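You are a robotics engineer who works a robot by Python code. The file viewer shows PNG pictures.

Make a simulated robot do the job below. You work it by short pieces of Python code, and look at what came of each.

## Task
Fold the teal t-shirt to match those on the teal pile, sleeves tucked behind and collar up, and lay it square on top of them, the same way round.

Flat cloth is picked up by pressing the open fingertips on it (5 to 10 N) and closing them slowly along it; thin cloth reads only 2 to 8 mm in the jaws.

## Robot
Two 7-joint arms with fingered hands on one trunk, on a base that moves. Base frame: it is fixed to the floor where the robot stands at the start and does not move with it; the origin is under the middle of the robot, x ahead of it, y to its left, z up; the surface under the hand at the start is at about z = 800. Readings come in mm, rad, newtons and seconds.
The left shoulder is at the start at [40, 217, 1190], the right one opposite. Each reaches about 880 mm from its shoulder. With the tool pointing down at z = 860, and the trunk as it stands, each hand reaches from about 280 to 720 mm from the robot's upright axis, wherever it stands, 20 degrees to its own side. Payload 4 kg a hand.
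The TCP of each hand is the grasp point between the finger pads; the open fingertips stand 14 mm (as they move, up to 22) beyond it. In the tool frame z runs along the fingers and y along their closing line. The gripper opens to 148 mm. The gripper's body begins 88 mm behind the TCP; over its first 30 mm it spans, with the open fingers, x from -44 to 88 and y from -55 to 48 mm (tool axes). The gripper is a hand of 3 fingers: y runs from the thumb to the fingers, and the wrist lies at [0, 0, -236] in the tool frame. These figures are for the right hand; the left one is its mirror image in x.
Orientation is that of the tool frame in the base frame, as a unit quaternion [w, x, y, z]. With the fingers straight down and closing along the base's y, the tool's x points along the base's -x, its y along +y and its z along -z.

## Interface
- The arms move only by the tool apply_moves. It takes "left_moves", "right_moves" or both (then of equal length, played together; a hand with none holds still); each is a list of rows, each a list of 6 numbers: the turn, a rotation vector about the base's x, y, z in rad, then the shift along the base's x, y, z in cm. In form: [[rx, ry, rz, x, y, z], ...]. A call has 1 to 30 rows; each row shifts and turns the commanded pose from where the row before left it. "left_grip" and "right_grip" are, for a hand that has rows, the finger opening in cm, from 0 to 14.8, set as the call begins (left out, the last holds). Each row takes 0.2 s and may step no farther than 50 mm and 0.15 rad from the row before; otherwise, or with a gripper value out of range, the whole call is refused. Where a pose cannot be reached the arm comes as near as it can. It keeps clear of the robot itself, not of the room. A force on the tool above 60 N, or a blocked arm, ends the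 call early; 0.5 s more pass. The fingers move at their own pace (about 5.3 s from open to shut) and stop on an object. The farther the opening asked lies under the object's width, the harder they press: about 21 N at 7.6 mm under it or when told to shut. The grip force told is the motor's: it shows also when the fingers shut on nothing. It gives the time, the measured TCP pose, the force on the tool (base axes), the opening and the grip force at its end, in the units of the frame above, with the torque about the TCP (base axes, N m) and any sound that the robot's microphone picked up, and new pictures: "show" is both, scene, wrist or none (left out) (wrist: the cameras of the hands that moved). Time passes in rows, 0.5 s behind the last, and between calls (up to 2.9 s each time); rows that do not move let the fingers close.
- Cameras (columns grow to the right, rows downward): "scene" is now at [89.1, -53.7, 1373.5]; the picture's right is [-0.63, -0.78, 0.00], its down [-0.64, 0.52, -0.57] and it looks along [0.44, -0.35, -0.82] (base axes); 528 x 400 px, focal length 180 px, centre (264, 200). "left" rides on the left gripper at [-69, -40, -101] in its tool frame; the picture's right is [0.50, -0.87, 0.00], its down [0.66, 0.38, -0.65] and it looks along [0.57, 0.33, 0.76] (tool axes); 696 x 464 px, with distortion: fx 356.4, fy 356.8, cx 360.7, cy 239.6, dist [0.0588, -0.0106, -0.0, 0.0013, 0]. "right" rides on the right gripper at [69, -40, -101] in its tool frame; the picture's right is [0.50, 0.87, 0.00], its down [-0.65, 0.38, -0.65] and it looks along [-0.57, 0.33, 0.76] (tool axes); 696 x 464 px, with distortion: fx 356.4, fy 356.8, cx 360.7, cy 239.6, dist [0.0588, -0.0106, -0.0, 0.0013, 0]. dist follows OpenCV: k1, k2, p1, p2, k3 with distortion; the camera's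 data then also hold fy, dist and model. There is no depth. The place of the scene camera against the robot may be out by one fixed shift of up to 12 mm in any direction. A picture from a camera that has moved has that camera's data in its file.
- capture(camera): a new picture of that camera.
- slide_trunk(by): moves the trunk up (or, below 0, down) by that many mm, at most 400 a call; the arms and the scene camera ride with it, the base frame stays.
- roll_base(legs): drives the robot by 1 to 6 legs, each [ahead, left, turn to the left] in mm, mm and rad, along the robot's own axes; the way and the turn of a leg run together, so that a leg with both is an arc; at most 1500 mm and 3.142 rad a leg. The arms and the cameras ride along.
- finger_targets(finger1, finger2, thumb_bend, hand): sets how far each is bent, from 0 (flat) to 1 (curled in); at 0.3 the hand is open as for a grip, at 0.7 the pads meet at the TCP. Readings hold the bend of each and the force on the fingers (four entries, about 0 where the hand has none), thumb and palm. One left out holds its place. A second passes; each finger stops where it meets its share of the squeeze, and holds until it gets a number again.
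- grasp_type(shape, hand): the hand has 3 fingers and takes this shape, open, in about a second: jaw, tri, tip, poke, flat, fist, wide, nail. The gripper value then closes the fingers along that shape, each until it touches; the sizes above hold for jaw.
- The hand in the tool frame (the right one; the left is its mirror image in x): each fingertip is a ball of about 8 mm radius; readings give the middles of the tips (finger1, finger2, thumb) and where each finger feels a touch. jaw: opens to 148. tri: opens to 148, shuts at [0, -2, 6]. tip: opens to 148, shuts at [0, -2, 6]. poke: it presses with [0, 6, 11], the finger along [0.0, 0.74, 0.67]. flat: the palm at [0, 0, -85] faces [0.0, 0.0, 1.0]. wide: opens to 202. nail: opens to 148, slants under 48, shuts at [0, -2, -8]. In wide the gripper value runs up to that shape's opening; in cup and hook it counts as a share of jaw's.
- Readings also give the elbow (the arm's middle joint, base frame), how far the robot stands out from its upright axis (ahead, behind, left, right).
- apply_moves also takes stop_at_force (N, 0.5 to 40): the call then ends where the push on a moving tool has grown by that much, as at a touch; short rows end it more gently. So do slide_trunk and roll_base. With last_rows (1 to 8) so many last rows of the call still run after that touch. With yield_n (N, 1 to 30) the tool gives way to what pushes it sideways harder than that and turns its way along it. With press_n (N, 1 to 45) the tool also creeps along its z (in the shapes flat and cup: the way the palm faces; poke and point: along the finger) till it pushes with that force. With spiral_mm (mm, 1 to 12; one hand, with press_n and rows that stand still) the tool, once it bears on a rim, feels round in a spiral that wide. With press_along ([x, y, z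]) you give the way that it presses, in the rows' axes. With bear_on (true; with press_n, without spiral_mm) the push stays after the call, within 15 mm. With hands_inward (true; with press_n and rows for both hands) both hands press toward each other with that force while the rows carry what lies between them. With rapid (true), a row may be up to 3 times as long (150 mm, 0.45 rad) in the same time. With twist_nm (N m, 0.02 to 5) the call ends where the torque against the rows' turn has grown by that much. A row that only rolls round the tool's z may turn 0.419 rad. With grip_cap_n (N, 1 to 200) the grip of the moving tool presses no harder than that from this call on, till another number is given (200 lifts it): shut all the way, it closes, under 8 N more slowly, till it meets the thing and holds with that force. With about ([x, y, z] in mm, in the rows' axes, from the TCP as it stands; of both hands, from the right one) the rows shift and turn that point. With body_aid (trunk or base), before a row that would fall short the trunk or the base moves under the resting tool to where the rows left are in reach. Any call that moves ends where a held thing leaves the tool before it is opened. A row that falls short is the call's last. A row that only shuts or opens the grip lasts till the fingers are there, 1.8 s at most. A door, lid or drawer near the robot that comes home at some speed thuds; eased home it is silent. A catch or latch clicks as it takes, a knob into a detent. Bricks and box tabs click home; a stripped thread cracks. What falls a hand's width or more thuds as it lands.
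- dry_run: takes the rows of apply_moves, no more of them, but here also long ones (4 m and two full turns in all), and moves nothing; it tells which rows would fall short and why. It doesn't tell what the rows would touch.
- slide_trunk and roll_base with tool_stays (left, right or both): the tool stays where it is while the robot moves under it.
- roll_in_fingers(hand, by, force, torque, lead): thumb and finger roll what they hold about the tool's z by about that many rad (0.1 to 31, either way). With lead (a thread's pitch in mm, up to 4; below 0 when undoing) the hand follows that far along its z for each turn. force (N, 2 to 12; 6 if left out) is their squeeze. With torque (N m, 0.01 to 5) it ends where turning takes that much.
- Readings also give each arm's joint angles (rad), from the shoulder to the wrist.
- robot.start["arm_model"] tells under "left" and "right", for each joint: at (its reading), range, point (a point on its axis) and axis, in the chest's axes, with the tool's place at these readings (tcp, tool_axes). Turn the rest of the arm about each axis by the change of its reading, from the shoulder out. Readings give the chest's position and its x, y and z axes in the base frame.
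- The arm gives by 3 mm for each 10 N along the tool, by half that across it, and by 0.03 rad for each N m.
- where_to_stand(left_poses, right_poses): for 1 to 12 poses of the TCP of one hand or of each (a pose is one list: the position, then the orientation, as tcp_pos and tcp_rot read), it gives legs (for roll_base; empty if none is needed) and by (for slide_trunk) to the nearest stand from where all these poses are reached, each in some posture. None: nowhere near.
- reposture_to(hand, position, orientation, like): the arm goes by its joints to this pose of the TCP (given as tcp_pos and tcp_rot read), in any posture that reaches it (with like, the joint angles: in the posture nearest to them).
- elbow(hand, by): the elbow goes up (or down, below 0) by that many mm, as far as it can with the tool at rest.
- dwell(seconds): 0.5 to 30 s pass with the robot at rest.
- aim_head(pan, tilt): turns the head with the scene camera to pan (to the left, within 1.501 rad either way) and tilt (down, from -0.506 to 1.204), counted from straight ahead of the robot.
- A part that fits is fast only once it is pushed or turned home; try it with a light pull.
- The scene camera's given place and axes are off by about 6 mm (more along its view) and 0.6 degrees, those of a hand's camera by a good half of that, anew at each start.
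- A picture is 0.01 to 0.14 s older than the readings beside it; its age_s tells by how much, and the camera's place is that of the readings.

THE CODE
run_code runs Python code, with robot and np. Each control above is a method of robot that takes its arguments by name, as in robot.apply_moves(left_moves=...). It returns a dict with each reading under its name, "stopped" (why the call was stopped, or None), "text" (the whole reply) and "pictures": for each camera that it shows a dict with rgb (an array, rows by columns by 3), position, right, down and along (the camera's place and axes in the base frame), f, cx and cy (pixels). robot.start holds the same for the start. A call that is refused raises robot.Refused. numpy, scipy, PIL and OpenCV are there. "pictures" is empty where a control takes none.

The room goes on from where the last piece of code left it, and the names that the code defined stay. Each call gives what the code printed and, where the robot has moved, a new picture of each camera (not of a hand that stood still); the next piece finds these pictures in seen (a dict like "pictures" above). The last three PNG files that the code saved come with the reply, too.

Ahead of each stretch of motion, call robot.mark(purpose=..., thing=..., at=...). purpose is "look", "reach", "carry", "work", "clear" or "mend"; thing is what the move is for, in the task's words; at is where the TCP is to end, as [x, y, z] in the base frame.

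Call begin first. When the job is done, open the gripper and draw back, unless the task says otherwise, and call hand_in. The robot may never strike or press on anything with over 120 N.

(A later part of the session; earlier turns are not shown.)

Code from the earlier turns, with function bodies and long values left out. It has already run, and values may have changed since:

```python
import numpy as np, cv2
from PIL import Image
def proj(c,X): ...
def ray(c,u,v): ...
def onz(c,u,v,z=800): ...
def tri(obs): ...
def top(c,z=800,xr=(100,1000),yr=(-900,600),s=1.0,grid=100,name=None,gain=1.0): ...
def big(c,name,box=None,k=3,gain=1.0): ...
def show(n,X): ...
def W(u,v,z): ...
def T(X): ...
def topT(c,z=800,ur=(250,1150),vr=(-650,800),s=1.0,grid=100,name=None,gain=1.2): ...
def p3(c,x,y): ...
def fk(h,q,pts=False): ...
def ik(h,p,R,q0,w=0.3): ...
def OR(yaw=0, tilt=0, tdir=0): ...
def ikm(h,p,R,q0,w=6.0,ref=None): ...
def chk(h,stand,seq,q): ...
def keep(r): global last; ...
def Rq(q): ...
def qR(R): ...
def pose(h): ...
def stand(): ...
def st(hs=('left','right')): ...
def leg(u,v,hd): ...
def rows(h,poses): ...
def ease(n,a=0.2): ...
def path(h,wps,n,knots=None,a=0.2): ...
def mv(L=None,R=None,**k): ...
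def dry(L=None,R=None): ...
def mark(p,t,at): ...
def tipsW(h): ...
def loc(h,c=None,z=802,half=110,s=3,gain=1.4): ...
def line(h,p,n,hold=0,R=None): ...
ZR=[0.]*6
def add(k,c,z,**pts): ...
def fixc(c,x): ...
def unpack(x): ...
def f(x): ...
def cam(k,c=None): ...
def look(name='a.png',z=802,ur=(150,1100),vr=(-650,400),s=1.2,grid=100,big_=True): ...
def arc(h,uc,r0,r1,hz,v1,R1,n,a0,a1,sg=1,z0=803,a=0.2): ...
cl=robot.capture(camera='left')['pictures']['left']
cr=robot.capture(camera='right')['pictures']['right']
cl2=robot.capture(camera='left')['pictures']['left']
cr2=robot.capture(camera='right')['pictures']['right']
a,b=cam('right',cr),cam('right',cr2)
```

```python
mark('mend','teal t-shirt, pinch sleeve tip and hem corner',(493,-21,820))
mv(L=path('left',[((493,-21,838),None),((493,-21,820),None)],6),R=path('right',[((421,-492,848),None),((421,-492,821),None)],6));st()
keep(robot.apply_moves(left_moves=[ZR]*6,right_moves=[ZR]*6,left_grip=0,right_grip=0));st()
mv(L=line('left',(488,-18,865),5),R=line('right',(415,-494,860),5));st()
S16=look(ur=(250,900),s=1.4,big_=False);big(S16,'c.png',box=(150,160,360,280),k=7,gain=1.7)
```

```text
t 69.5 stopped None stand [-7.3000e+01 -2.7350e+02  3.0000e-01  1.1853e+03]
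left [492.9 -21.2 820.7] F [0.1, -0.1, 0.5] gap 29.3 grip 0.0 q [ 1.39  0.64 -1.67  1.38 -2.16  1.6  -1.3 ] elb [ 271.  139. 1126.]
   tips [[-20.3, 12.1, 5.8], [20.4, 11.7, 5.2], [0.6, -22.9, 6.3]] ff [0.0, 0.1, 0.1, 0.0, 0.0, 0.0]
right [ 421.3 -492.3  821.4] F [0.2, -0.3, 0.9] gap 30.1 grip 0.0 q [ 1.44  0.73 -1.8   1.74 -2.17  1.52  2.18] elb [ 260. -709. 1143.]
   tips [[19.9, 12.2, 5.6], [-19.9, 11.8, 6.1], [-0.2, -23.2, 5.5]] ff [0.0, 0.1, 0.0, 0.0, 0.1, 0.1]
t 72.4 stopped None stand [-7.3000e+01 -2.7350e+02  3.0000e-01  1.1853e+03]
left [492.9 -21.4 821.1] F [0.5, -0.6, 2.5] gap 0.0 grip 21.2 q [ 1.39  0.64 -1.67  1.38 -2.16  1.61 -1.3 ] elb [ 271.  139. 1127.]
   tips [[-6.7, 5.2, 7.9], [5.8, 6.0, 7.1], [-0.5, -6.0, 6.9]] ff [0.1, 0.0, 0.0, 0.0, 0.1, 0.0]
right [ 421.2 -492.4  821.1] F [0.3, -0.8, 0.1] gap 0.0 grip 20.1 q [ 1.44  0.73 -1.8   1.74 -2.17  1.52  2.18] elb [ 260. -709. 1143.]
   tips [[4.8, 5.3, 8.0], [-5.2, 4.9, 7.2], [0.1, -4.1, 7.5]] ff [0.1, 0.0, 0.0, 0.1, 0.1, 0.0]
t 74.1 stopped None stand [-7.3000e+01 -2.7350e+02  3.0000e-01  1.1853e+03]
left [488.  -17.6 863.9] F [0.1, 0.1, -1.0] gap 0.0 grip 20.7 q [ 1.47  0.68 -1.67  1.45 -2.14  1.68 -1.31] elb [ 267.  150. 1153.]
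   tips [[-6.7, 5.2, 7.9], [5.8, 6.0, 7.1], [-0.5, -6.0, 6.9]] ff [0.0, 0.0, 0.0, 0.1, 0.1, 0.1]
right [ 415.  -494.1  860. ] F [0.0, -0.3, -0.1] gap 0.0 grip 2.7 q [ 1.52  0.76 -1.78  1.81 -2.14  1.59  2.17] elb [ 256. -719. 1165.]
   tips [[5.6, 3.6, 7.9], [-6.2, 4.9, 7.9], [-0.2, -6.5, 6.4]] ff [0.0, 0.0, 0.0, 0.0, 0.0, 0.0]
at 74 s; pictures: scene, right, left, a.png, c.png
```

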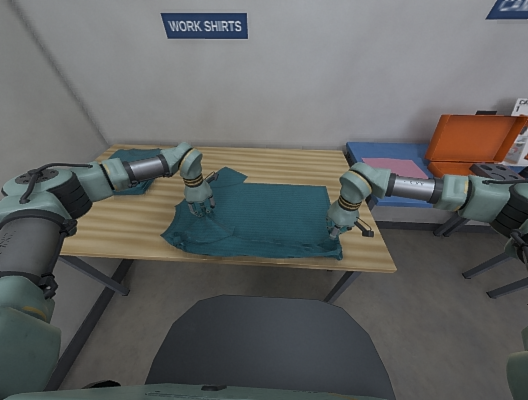

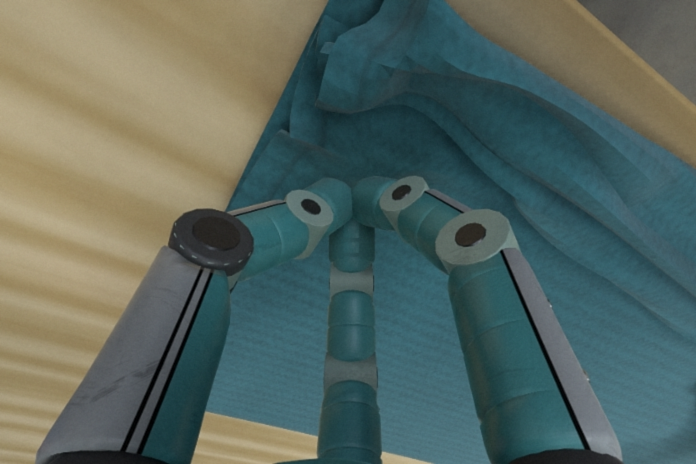

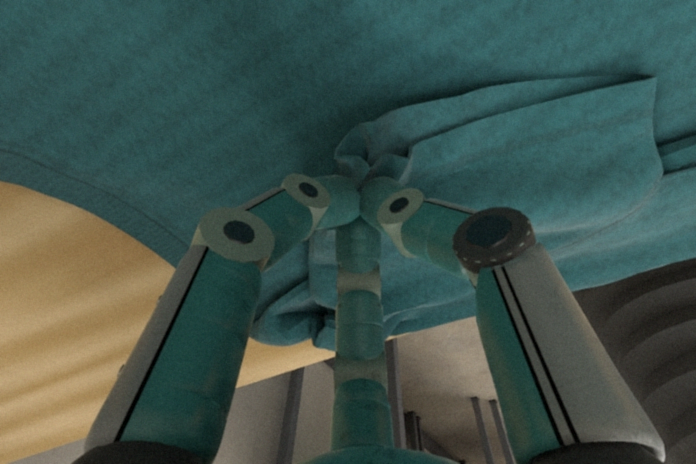

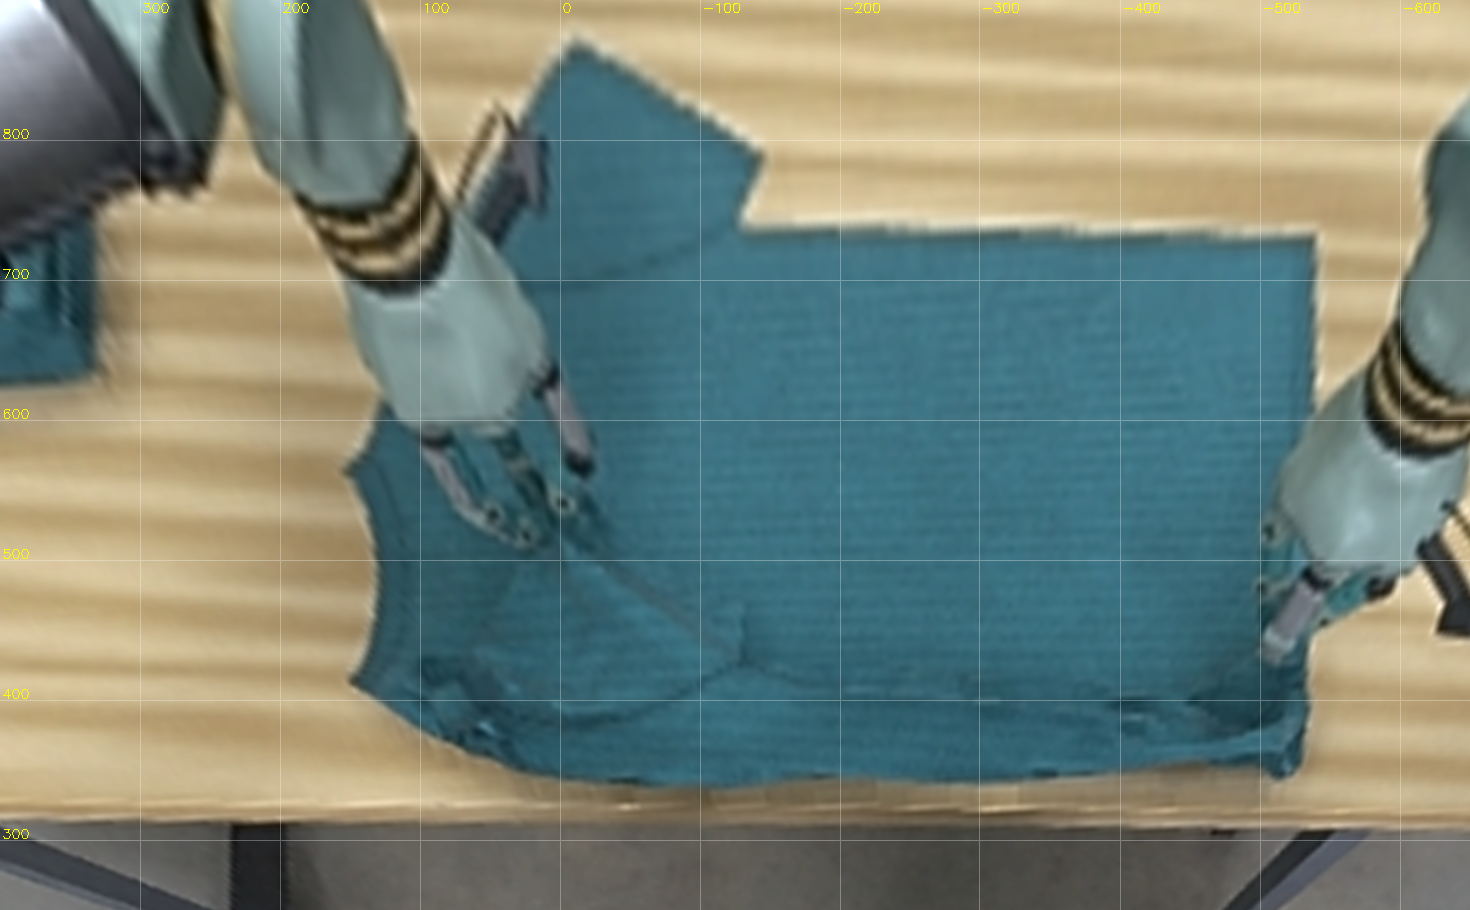

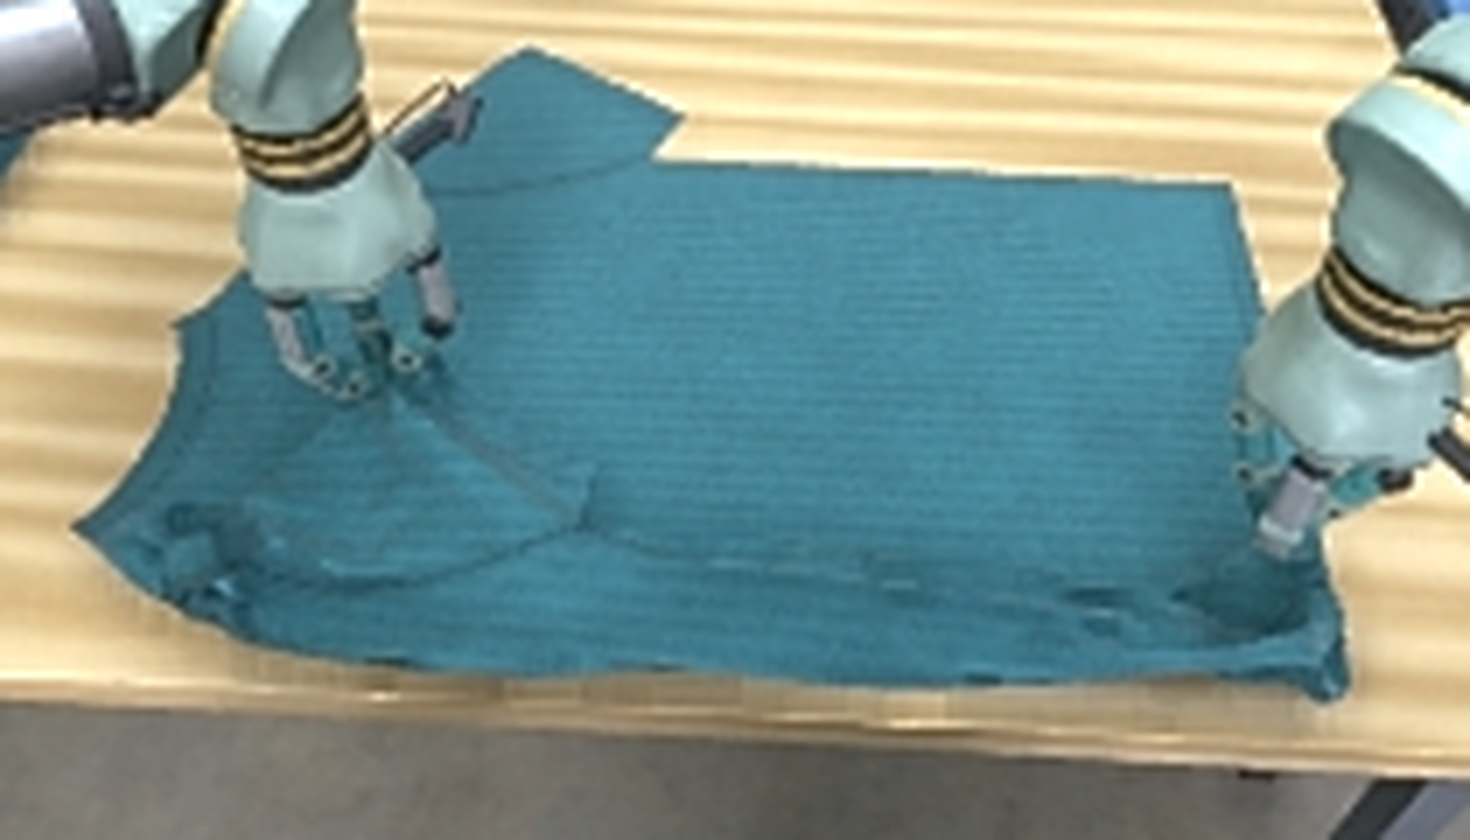

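```python
cr3=robot.capture(camera='right')['pictures']['right'];c=cam('right',cr3)
big(cr3,'a.png',box=(220,0,620,260),k=3.8,gain=1.9)
for n,(p,q,r_) in dict(nose=((395,553),(503,585),(316,103)),tab=((415,378),(543,368),(324,42))).items():
    X,e=tri([(a,200+p[0]/4-.4,20+p[1]/4-.4),(b,200+q[0]/4-.4,20+q[1]/4-.4),(c,*r_)]);print(n,np.round(T(X),1),e)
topT(c,z=816,ur=(320,480),vr=(-560,-360),s=6,grid=20,gain=1.9,name='b.png');
```

```text
nose [ 392.3 -523.9  837.7] [array([-1.2, -1.3]), array([3.5, 0.4]), array([-2.4,  1.4])]
tab [ 376.5 -529.1  826.7] [array([-0.2, -1. ]), array([1.7, 0.9]), array([-1.7,  0.4])]
at 74 s; pictures: a.png, b.png
```

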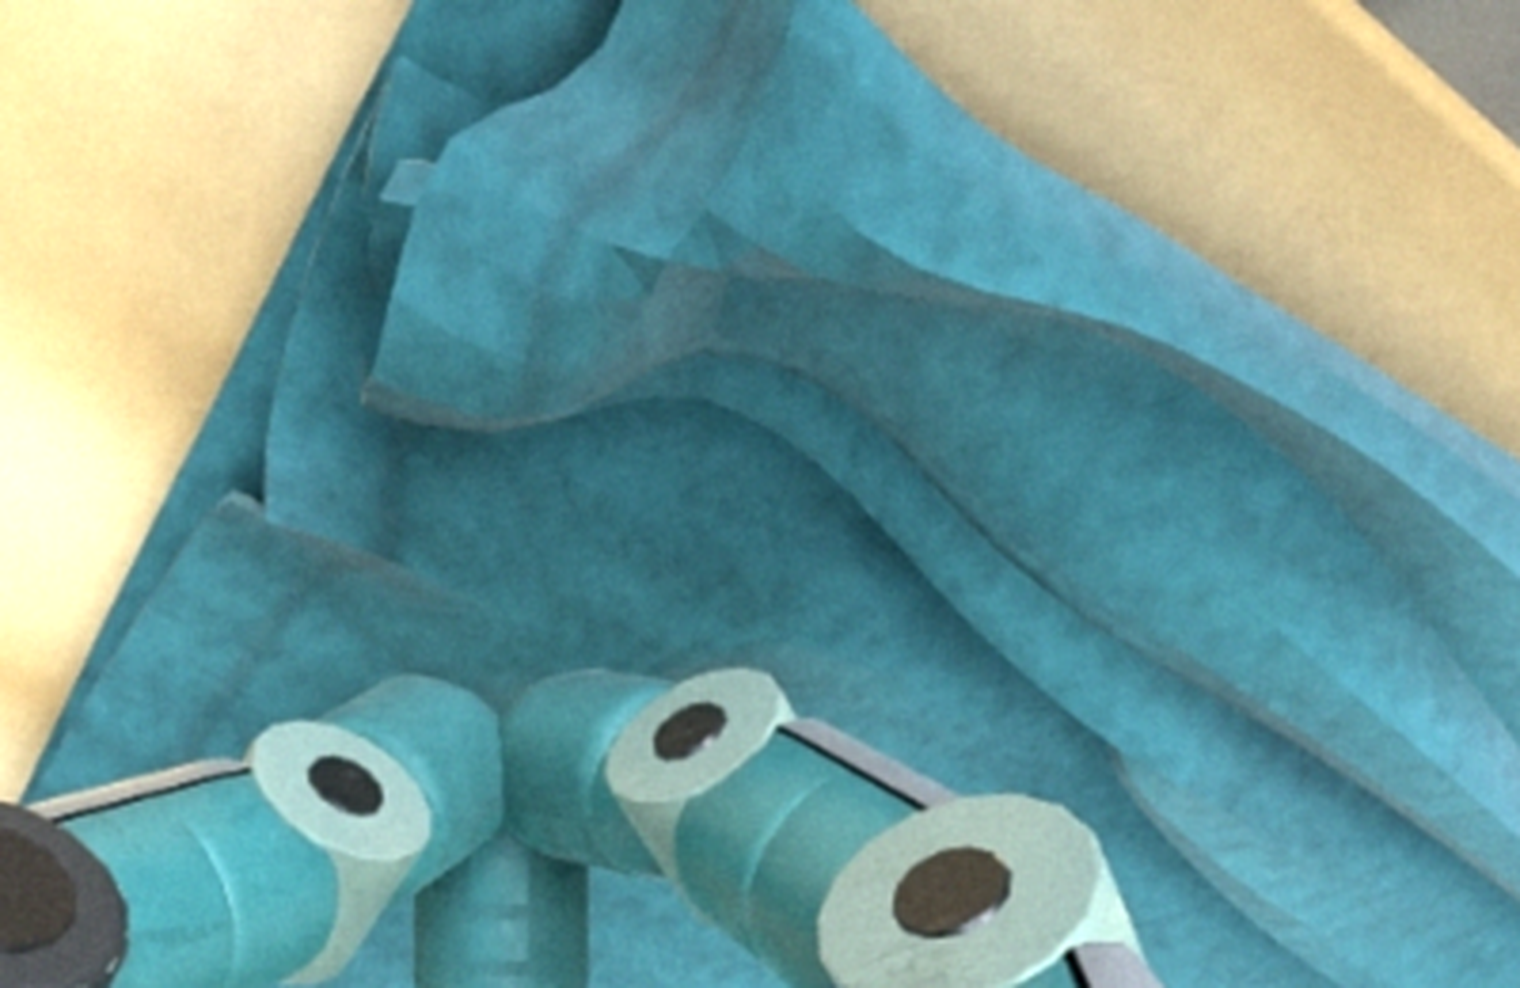

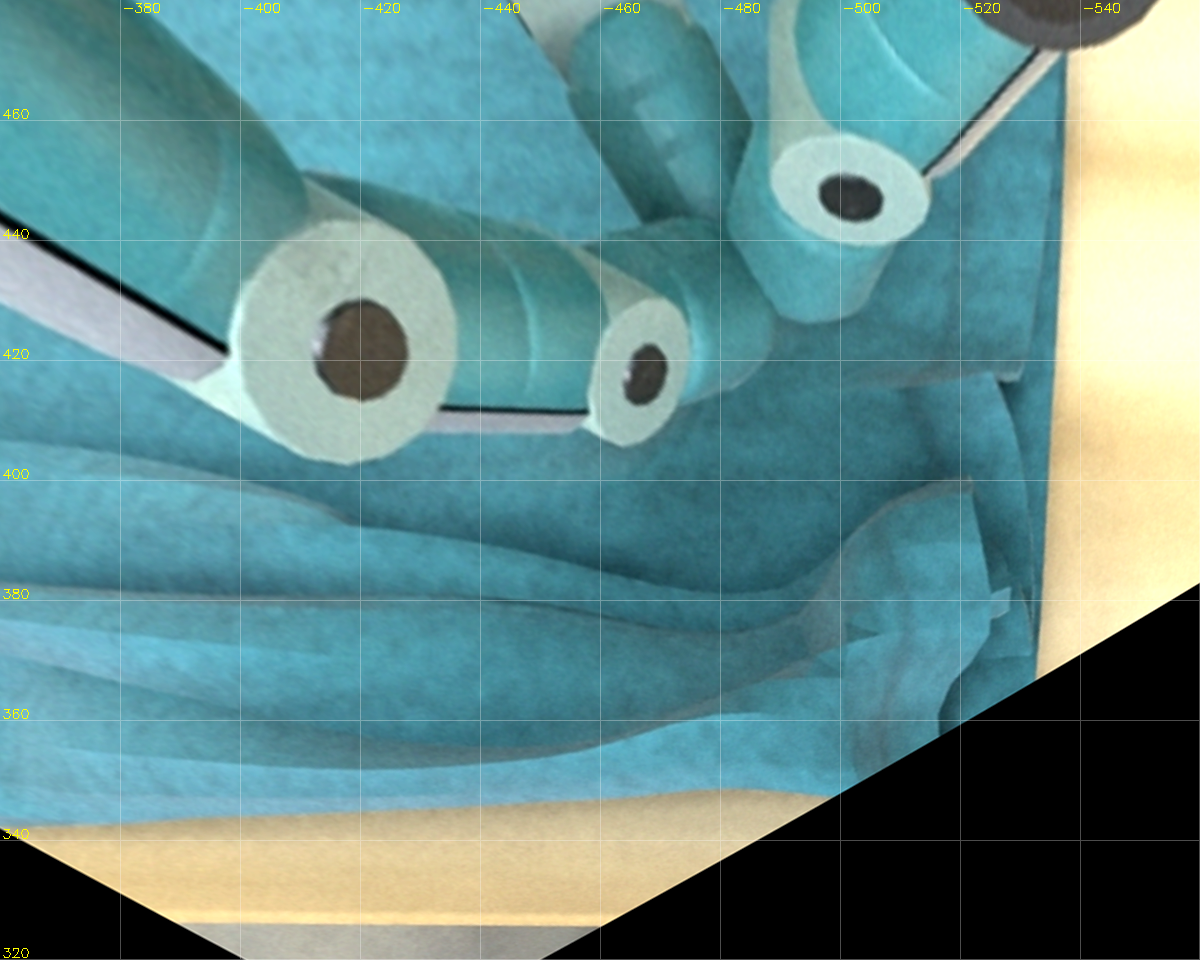

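```python
mark('mend','teal t-shirt, pinch hem corner',(391,-513,826))
mv(R=path('right',[((393,-512,862),None),((391,-513,848),None),((391,-513,826),None)],9,knots=[0,2,3,4]),right_grip=3.4);st(['right'])
cA=robot.capture(camera='right')['pictures']['right']
keep(robot.apply_moves(right_moves=[ZR]*7,right_grip=0));st(['right'])
mv(R=line('right',(398,-514,862),4));st(['right'])
big(cA,'a.png',box=(200,20,560,300),k=3,gain=1.8)
```

```text
t 77.6 stopped None stand [-7.3000e+01 -2.7350e+02  3.0000e-01  1.1893e+03]
right [ 391.  -511.8  825.7] F [0.6, -0.5, 0.6] gap 36.2 grip 0.0 q [ 1.44  0.82 -1.81  1.87 -2.2   1.52  2.22] elb [ 240. -735. 1149.]
   tips [[22.4, 13.2, 5.7], [-21.3, 12.7, 6.1], [-0.6, -25.4, 6.6]] ff [0.0, 0.0, 0.0, 0.1, 0.0, 0.0]
t 80.9 stopped None stand [-7.3000e+01 -2.7350e+02  3.0000e-01  1.1893e+03]
right [ 391.  -511.8  825.6] F [0.6, -0.5, 0.4] gap 0.0 grip 21.2 q [ 1.44  0.82 -1.81  1.87 -2.2   1.52  2.22] elb [ 240. -735. 1149.]
   tips [[-0.4, 6.9, 5.5], [-5.3, 0.1, 8.3], [0.7, -6.6, 6.9]] ff [0.0, 0.0, 0.0, 0.0, 0.0, 0.0]
t 82.4 stopped None stand [-7.3000e+01 -2.7350e+02  3.0000e-01  1.1893e+03]
right [ 398.1 -513.8  862.4] F [0.2, -0.4, 0.0] gap 0.0 grip 2.9 q [ 1.52  0.83 -1.79  1.88 -2.15  1.58  2.17] elb [ 239. -737. 1170.]
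   tips [[4.4, 4.7, 6.8], [-7.0, 3.2, 6.8], [-0.2, -6.9, 6.8]] ff [0.1, 0.0, 0.0, 0.0, 0.0, 0.0]
at 83 s; pictures: scene, right, a.png
```

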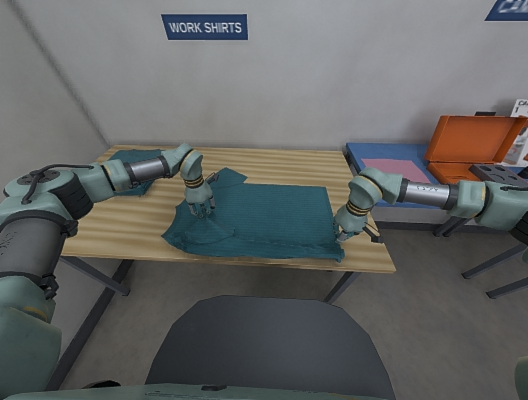

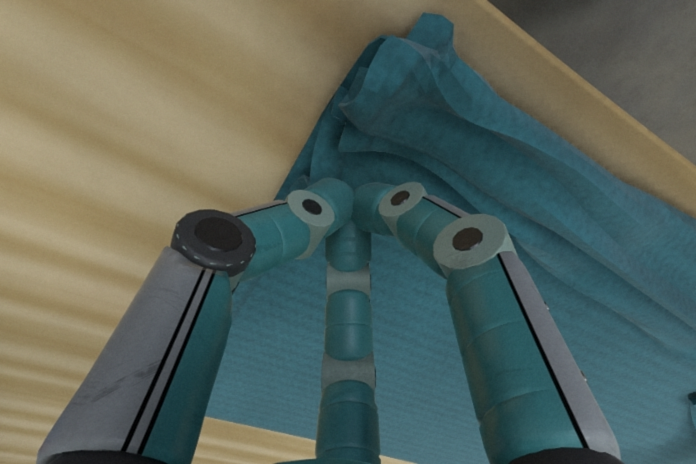

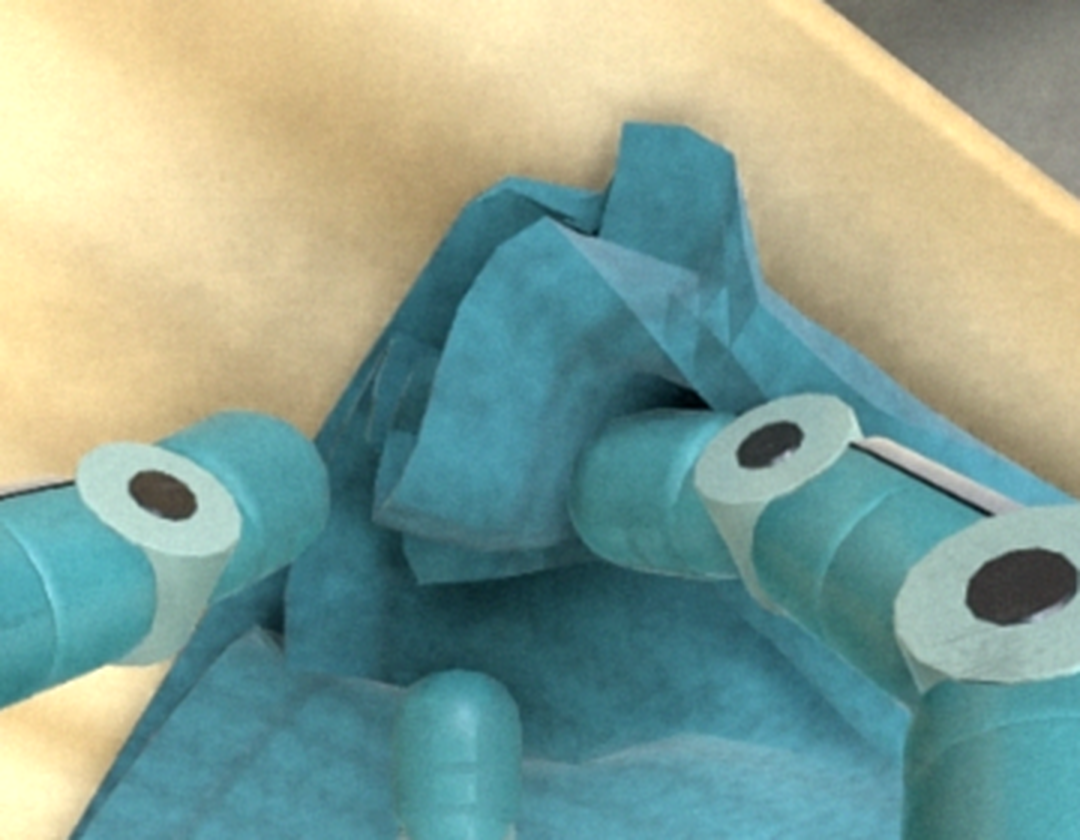

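```python
cr4=robot.capture(camera='right')['pictures']['right'];c=cam('right',cr4)
big(cr4,'a.png',box=(240,0,600,240),k=4,gain=1.9)
topT(c,z=808,ur=(320,480),vr=(-560,-360),s=6,grid=20,gain=1.9,name='b.png');
print(T(onz(cam('right',cA),200+420/3,20+583/3,808)),T(onz(c,338,151,808)))
```

```text
[ 401.90070173 -512.99012562  808.        ] [ 401.78783724 -521.56812429  808.        ]
at 83 s; pictures: a.png, b.png
```

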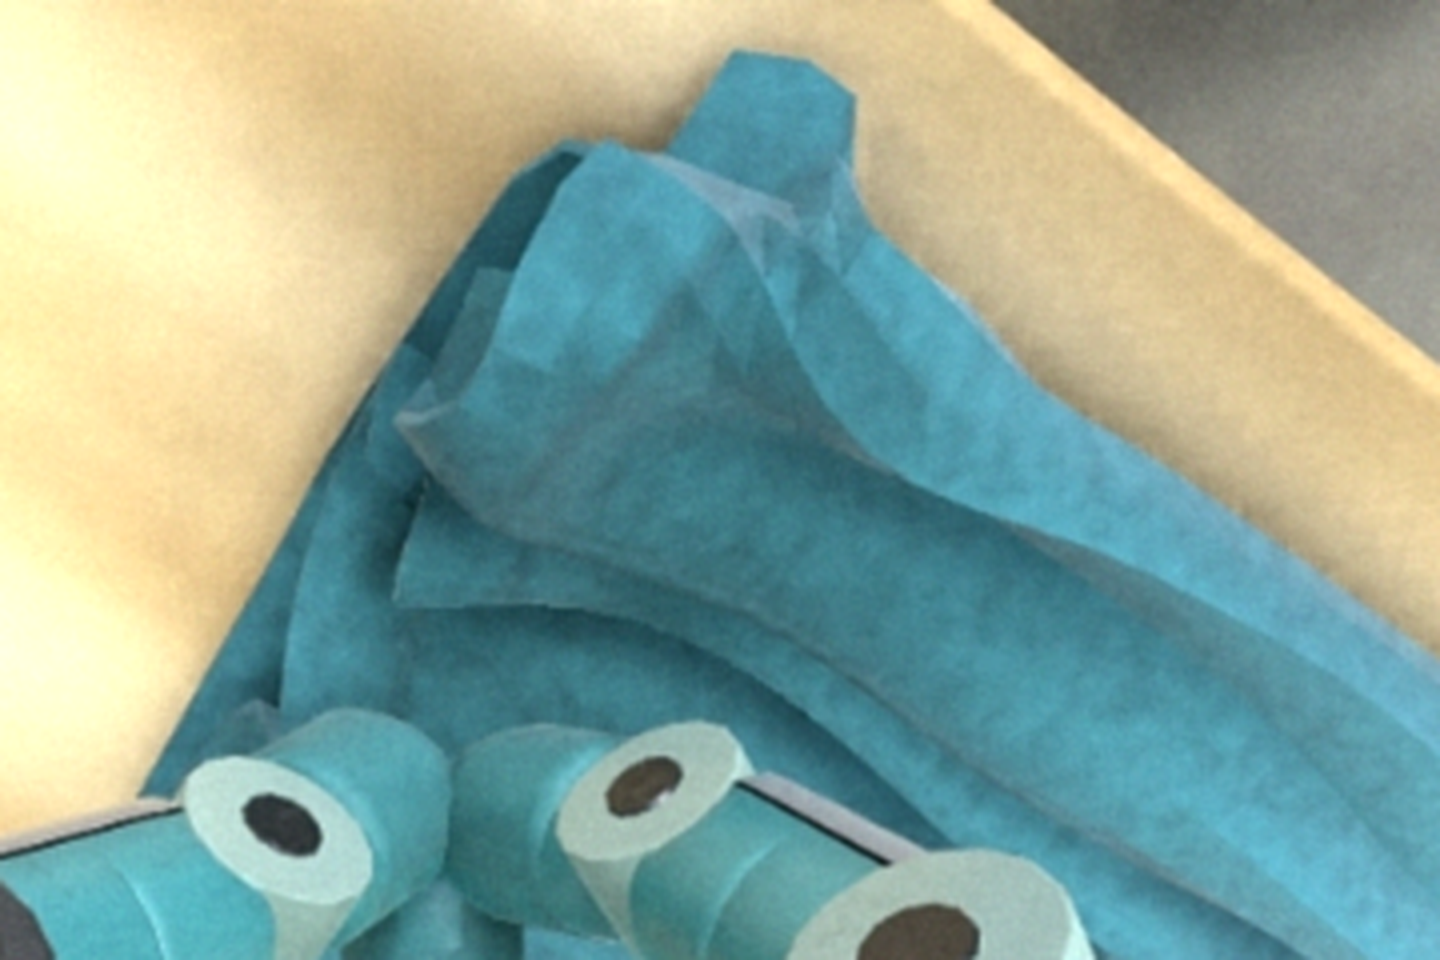

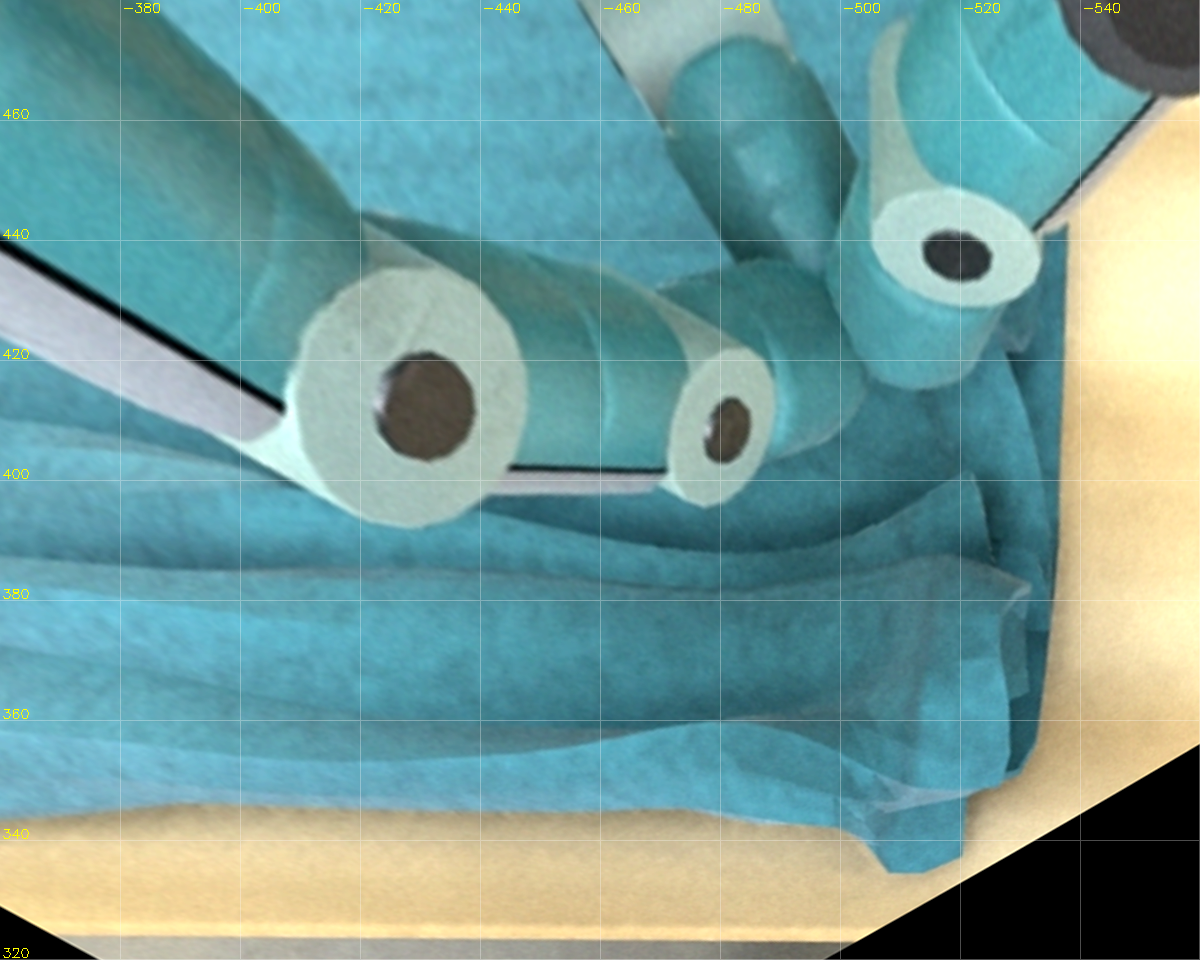

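```python
mark('mend','teal t-shirt, pinch hem corner',(393,-502,820))
mv(R=path('right',[((395,-505,858),OR(-22)),((393,-502,845),OR(-30)),((393,-502,820),None)],9,knots=[0,2,3,4.5]),right_grip=3.2);st(['right'])
cA=robot.capture(camera='right')['pictures']['right'];big(cA,'a.png',box=(200,20,560,300),k=3,gain=1.8)
```

```text
t 85.3 stopped None stand [-7.3000e+01 -2.7350e+02  3.0000e-01  1.1893e+03]
right [ 393.  -502.3  820.2] F [0.4, -0.1, 2.8] gap 31.4 grip 0.0 q [ 1.36  0.79 -1.71  1.86 -2.28  1.6   2.72] elb [ 242. -728. 1129.]
   tips [[20.9, 12.7, 5.8], [-21.7, 11.9, 5.7], [-0.1, -24.3, 6.0]] ff [0.0, 0.0, 0.0, 0.0, 0.0, 0.0]
at 85 s; pictures: scene, right, a.png
```

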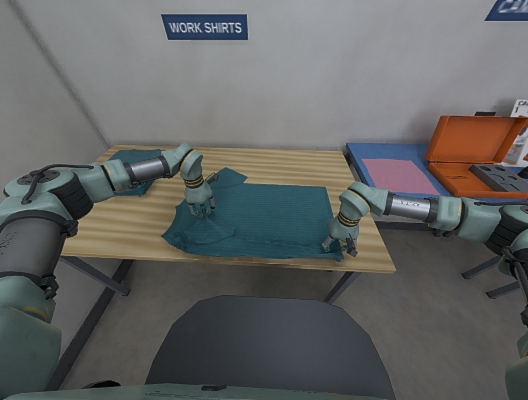

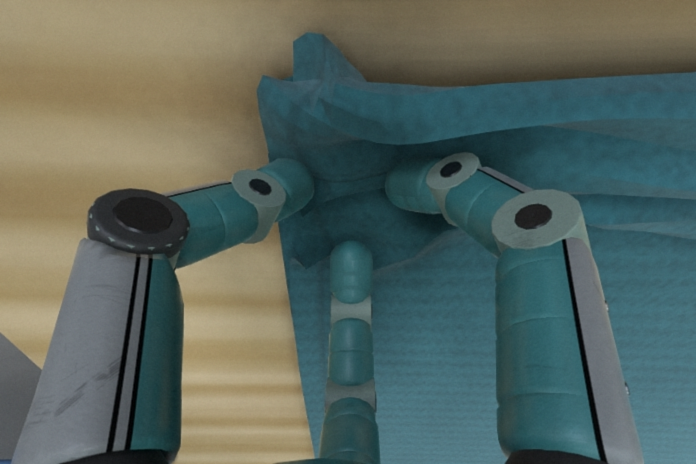

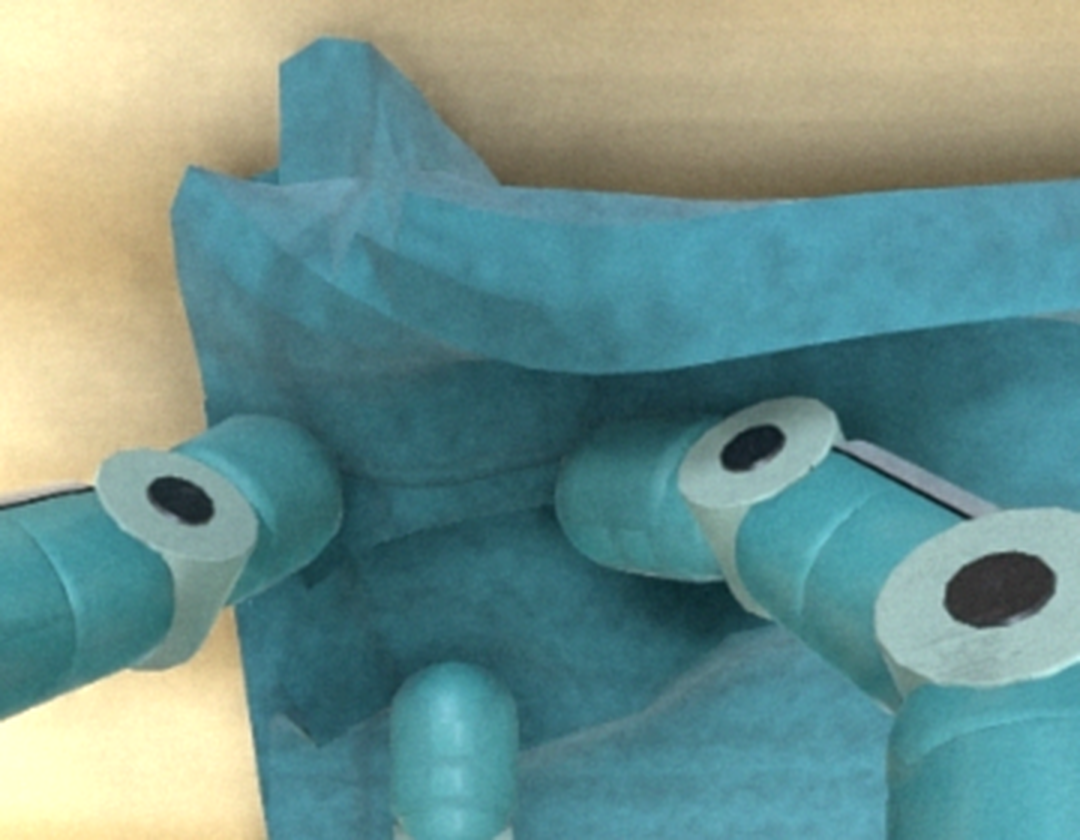

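```python
keep(robot.apply_moves(right_moves=[ZR]*7,right_grip=0));st(['right'])
mv(R=line('right',(400,-506,862),5));st(['right'])
cA=robot.capture(camera='right')['pictures']['right'];big(cA,'a.png',box=(200,20,560,300),k=3,gain=1.8)
S17=look('b.png',ur=(250,900),s=1.4,big_=False)
```

```text
t 88.5 stopped None stand [-7.3000e+01 -2.7350e+02  3.0000e-01  1.1893e+03]
right [ 393.1 -502.   820.4] F [-0.1, 0.0, 2.7] gap 0.0 grip 20.8 q [ 1.36  0.79 -1.71  1.86 -2.28  1.6   2.72] elb [ 242. -728. 1129.]
   tips [[7.0, 4.7, 6.9], [-2.9, 2.6, 6.2], [-0.6, -9.4, 5.9]] ff [0.2, 0.0, 0.0, 0.0, 0.1, 0.1]
t 90.2 stopped None stand [-7.3000e+01 -2.7350e+02  3.0000e-01  1.1891e+03]
right [ 400.2 -506.4  860.8] F [-0.1, -0.1, -0.3] gap 0.0 grip 21.0 q [ 1.47  0.81 -1.72  1.87 -2.21  1.65  2.69] elb [ 242. -733. 1157.]
   tips [[7.0, 4.7, 6.9], [-2.9, 2.6, 6.2], [-0.6, -9.4, 5.9]] ff [0.0, 0.0, 0.0, 0.0, 0.0, 0.1]
at 90 s; pictures: scene, right, a.png, b.png
```

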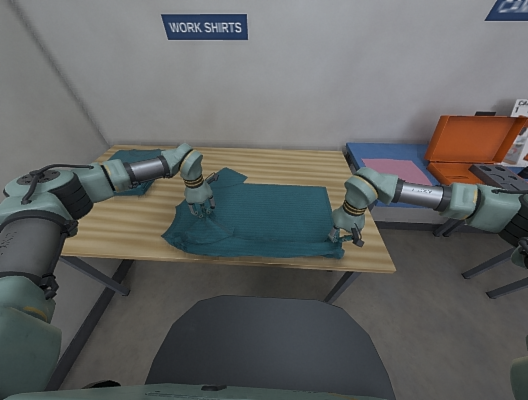

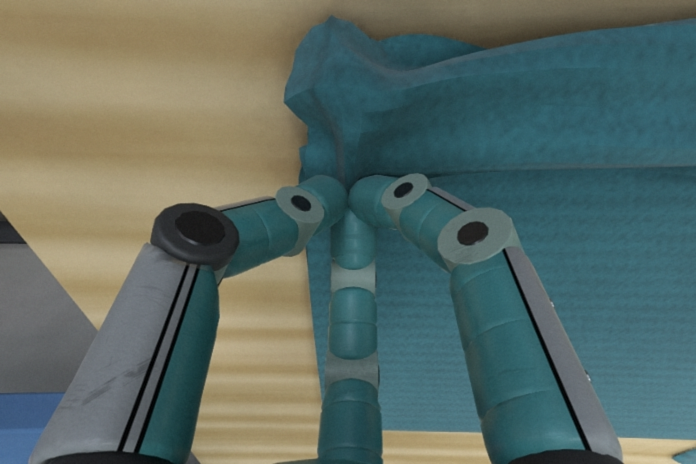

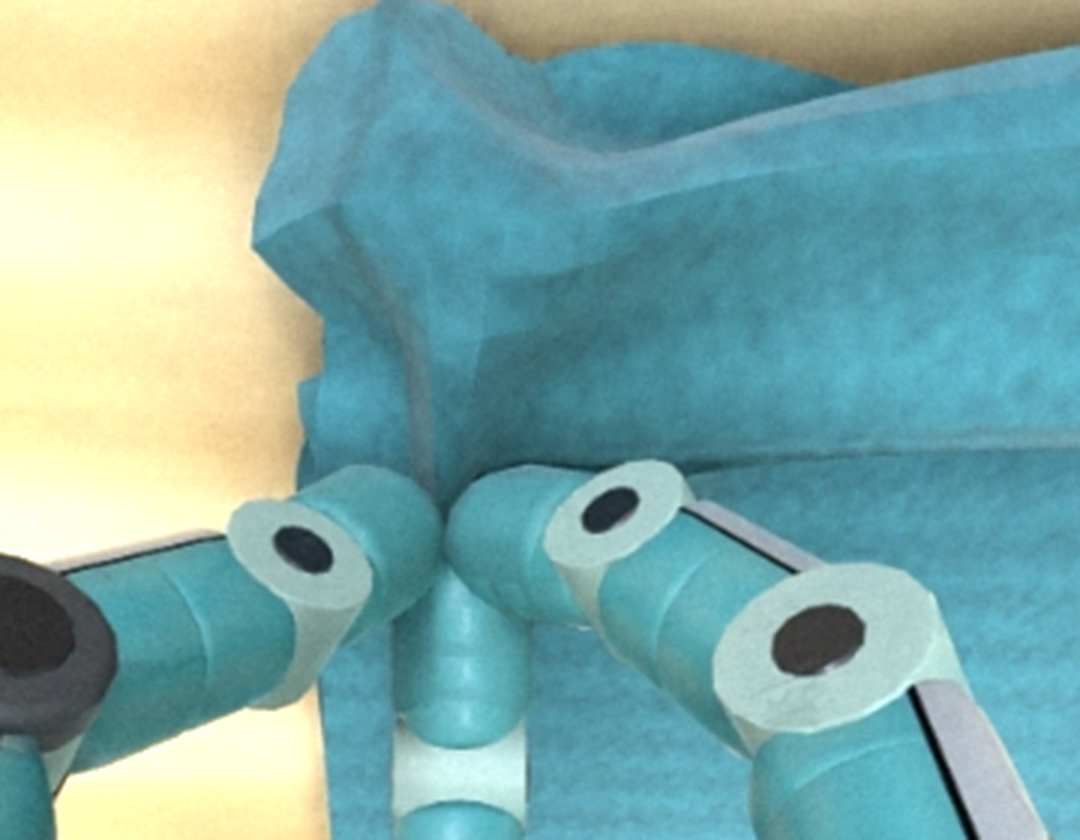

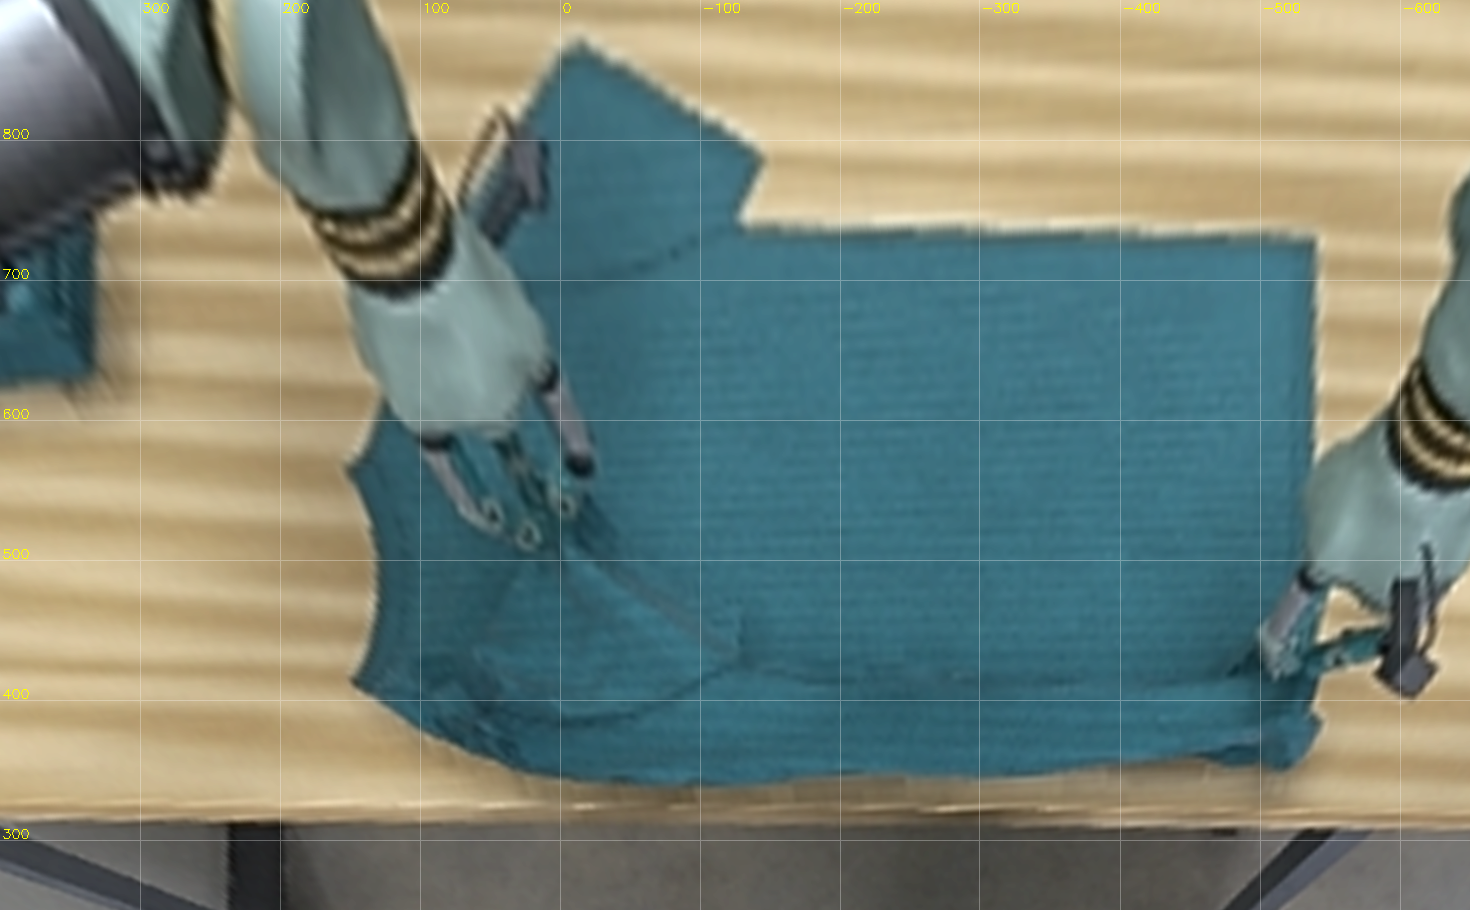

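```python
kn=[0,1,2,3]
Lp=path('left',[((435,-10,965),OR(0,5,180)),((335,-6,1003),OR(0,12,180)),((215,-6,958),OR(0,18,180))],14,knots=kn)
Rp=path('right',[((385,-506,893),OR(-28)),((338,-506,906),OR(-24)),((277,-506,882),OR(-20))],14,knots=kn)
d=robot.dry_run(left_moves=rows('left',Lp),right_moves=rows('right',Rp))['text'];print(d)
if d.startswith('every'):
    mark('mend','teal t-shirt, pull near flap taut',(215,-6,958))
    mv(Lp,Rp);st()
    S18=look(ur=(200,900),s=1.4,big_=False);big(S18,'c.png',box=(120,150,380,310),k=6,gain=1.7)
```

```text
every row is in reach
left fingertips at the last pose, as now bent (base frame): [[211.0, -64.0, 949.0], [199.0, -59.0, 953.0], [201.0, -72.0, 951.0]]
right fingertips at the last pose, as now bent (base frame): [[118.0, -557.0, 875.0], [126.0, -563.0, 876.0], [116.0, -572.0, 876.0]]
t 93.8 stopped None stand [-7.300e+01 -2.735e+02  3.000e-01  1.188e+03]
left [214.8  -6.6 957.8] F [1.4, -0.3, -0.9] gap 0.0 grip 20.3 q [ 1.6   1.07 -1.62  2.33 -1.95  2.   -0.97] elb [ 168.  249. 1192.]
   tips [[-6.7, 5.2, 7.9], [5.8, 6.0, 7.1], [-0.5, -6.0, 6.9]] ff [0.0, 0.0, 0.1, 0.0, 0.0, 0.0]
right [ 277.  -505.6  882.7] F [0.3, 0.4, 0.0] gap 0.0 grip 21.2 q [ 1.48  0.96 -1.73  2.36 -2.31  1.74  2.81] elb [ 202. -773. 1162.]
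   tips [[7.0, 4.7, 6.9], [-2.9, 2.6, 6.2], [-0.6, -9.4, 5.9]] ff [0.0, 0.0, 0.1, 0.0, 0.1, 0.1]
at 94 s; pictures: scene, right, left, a.png, c.png
```

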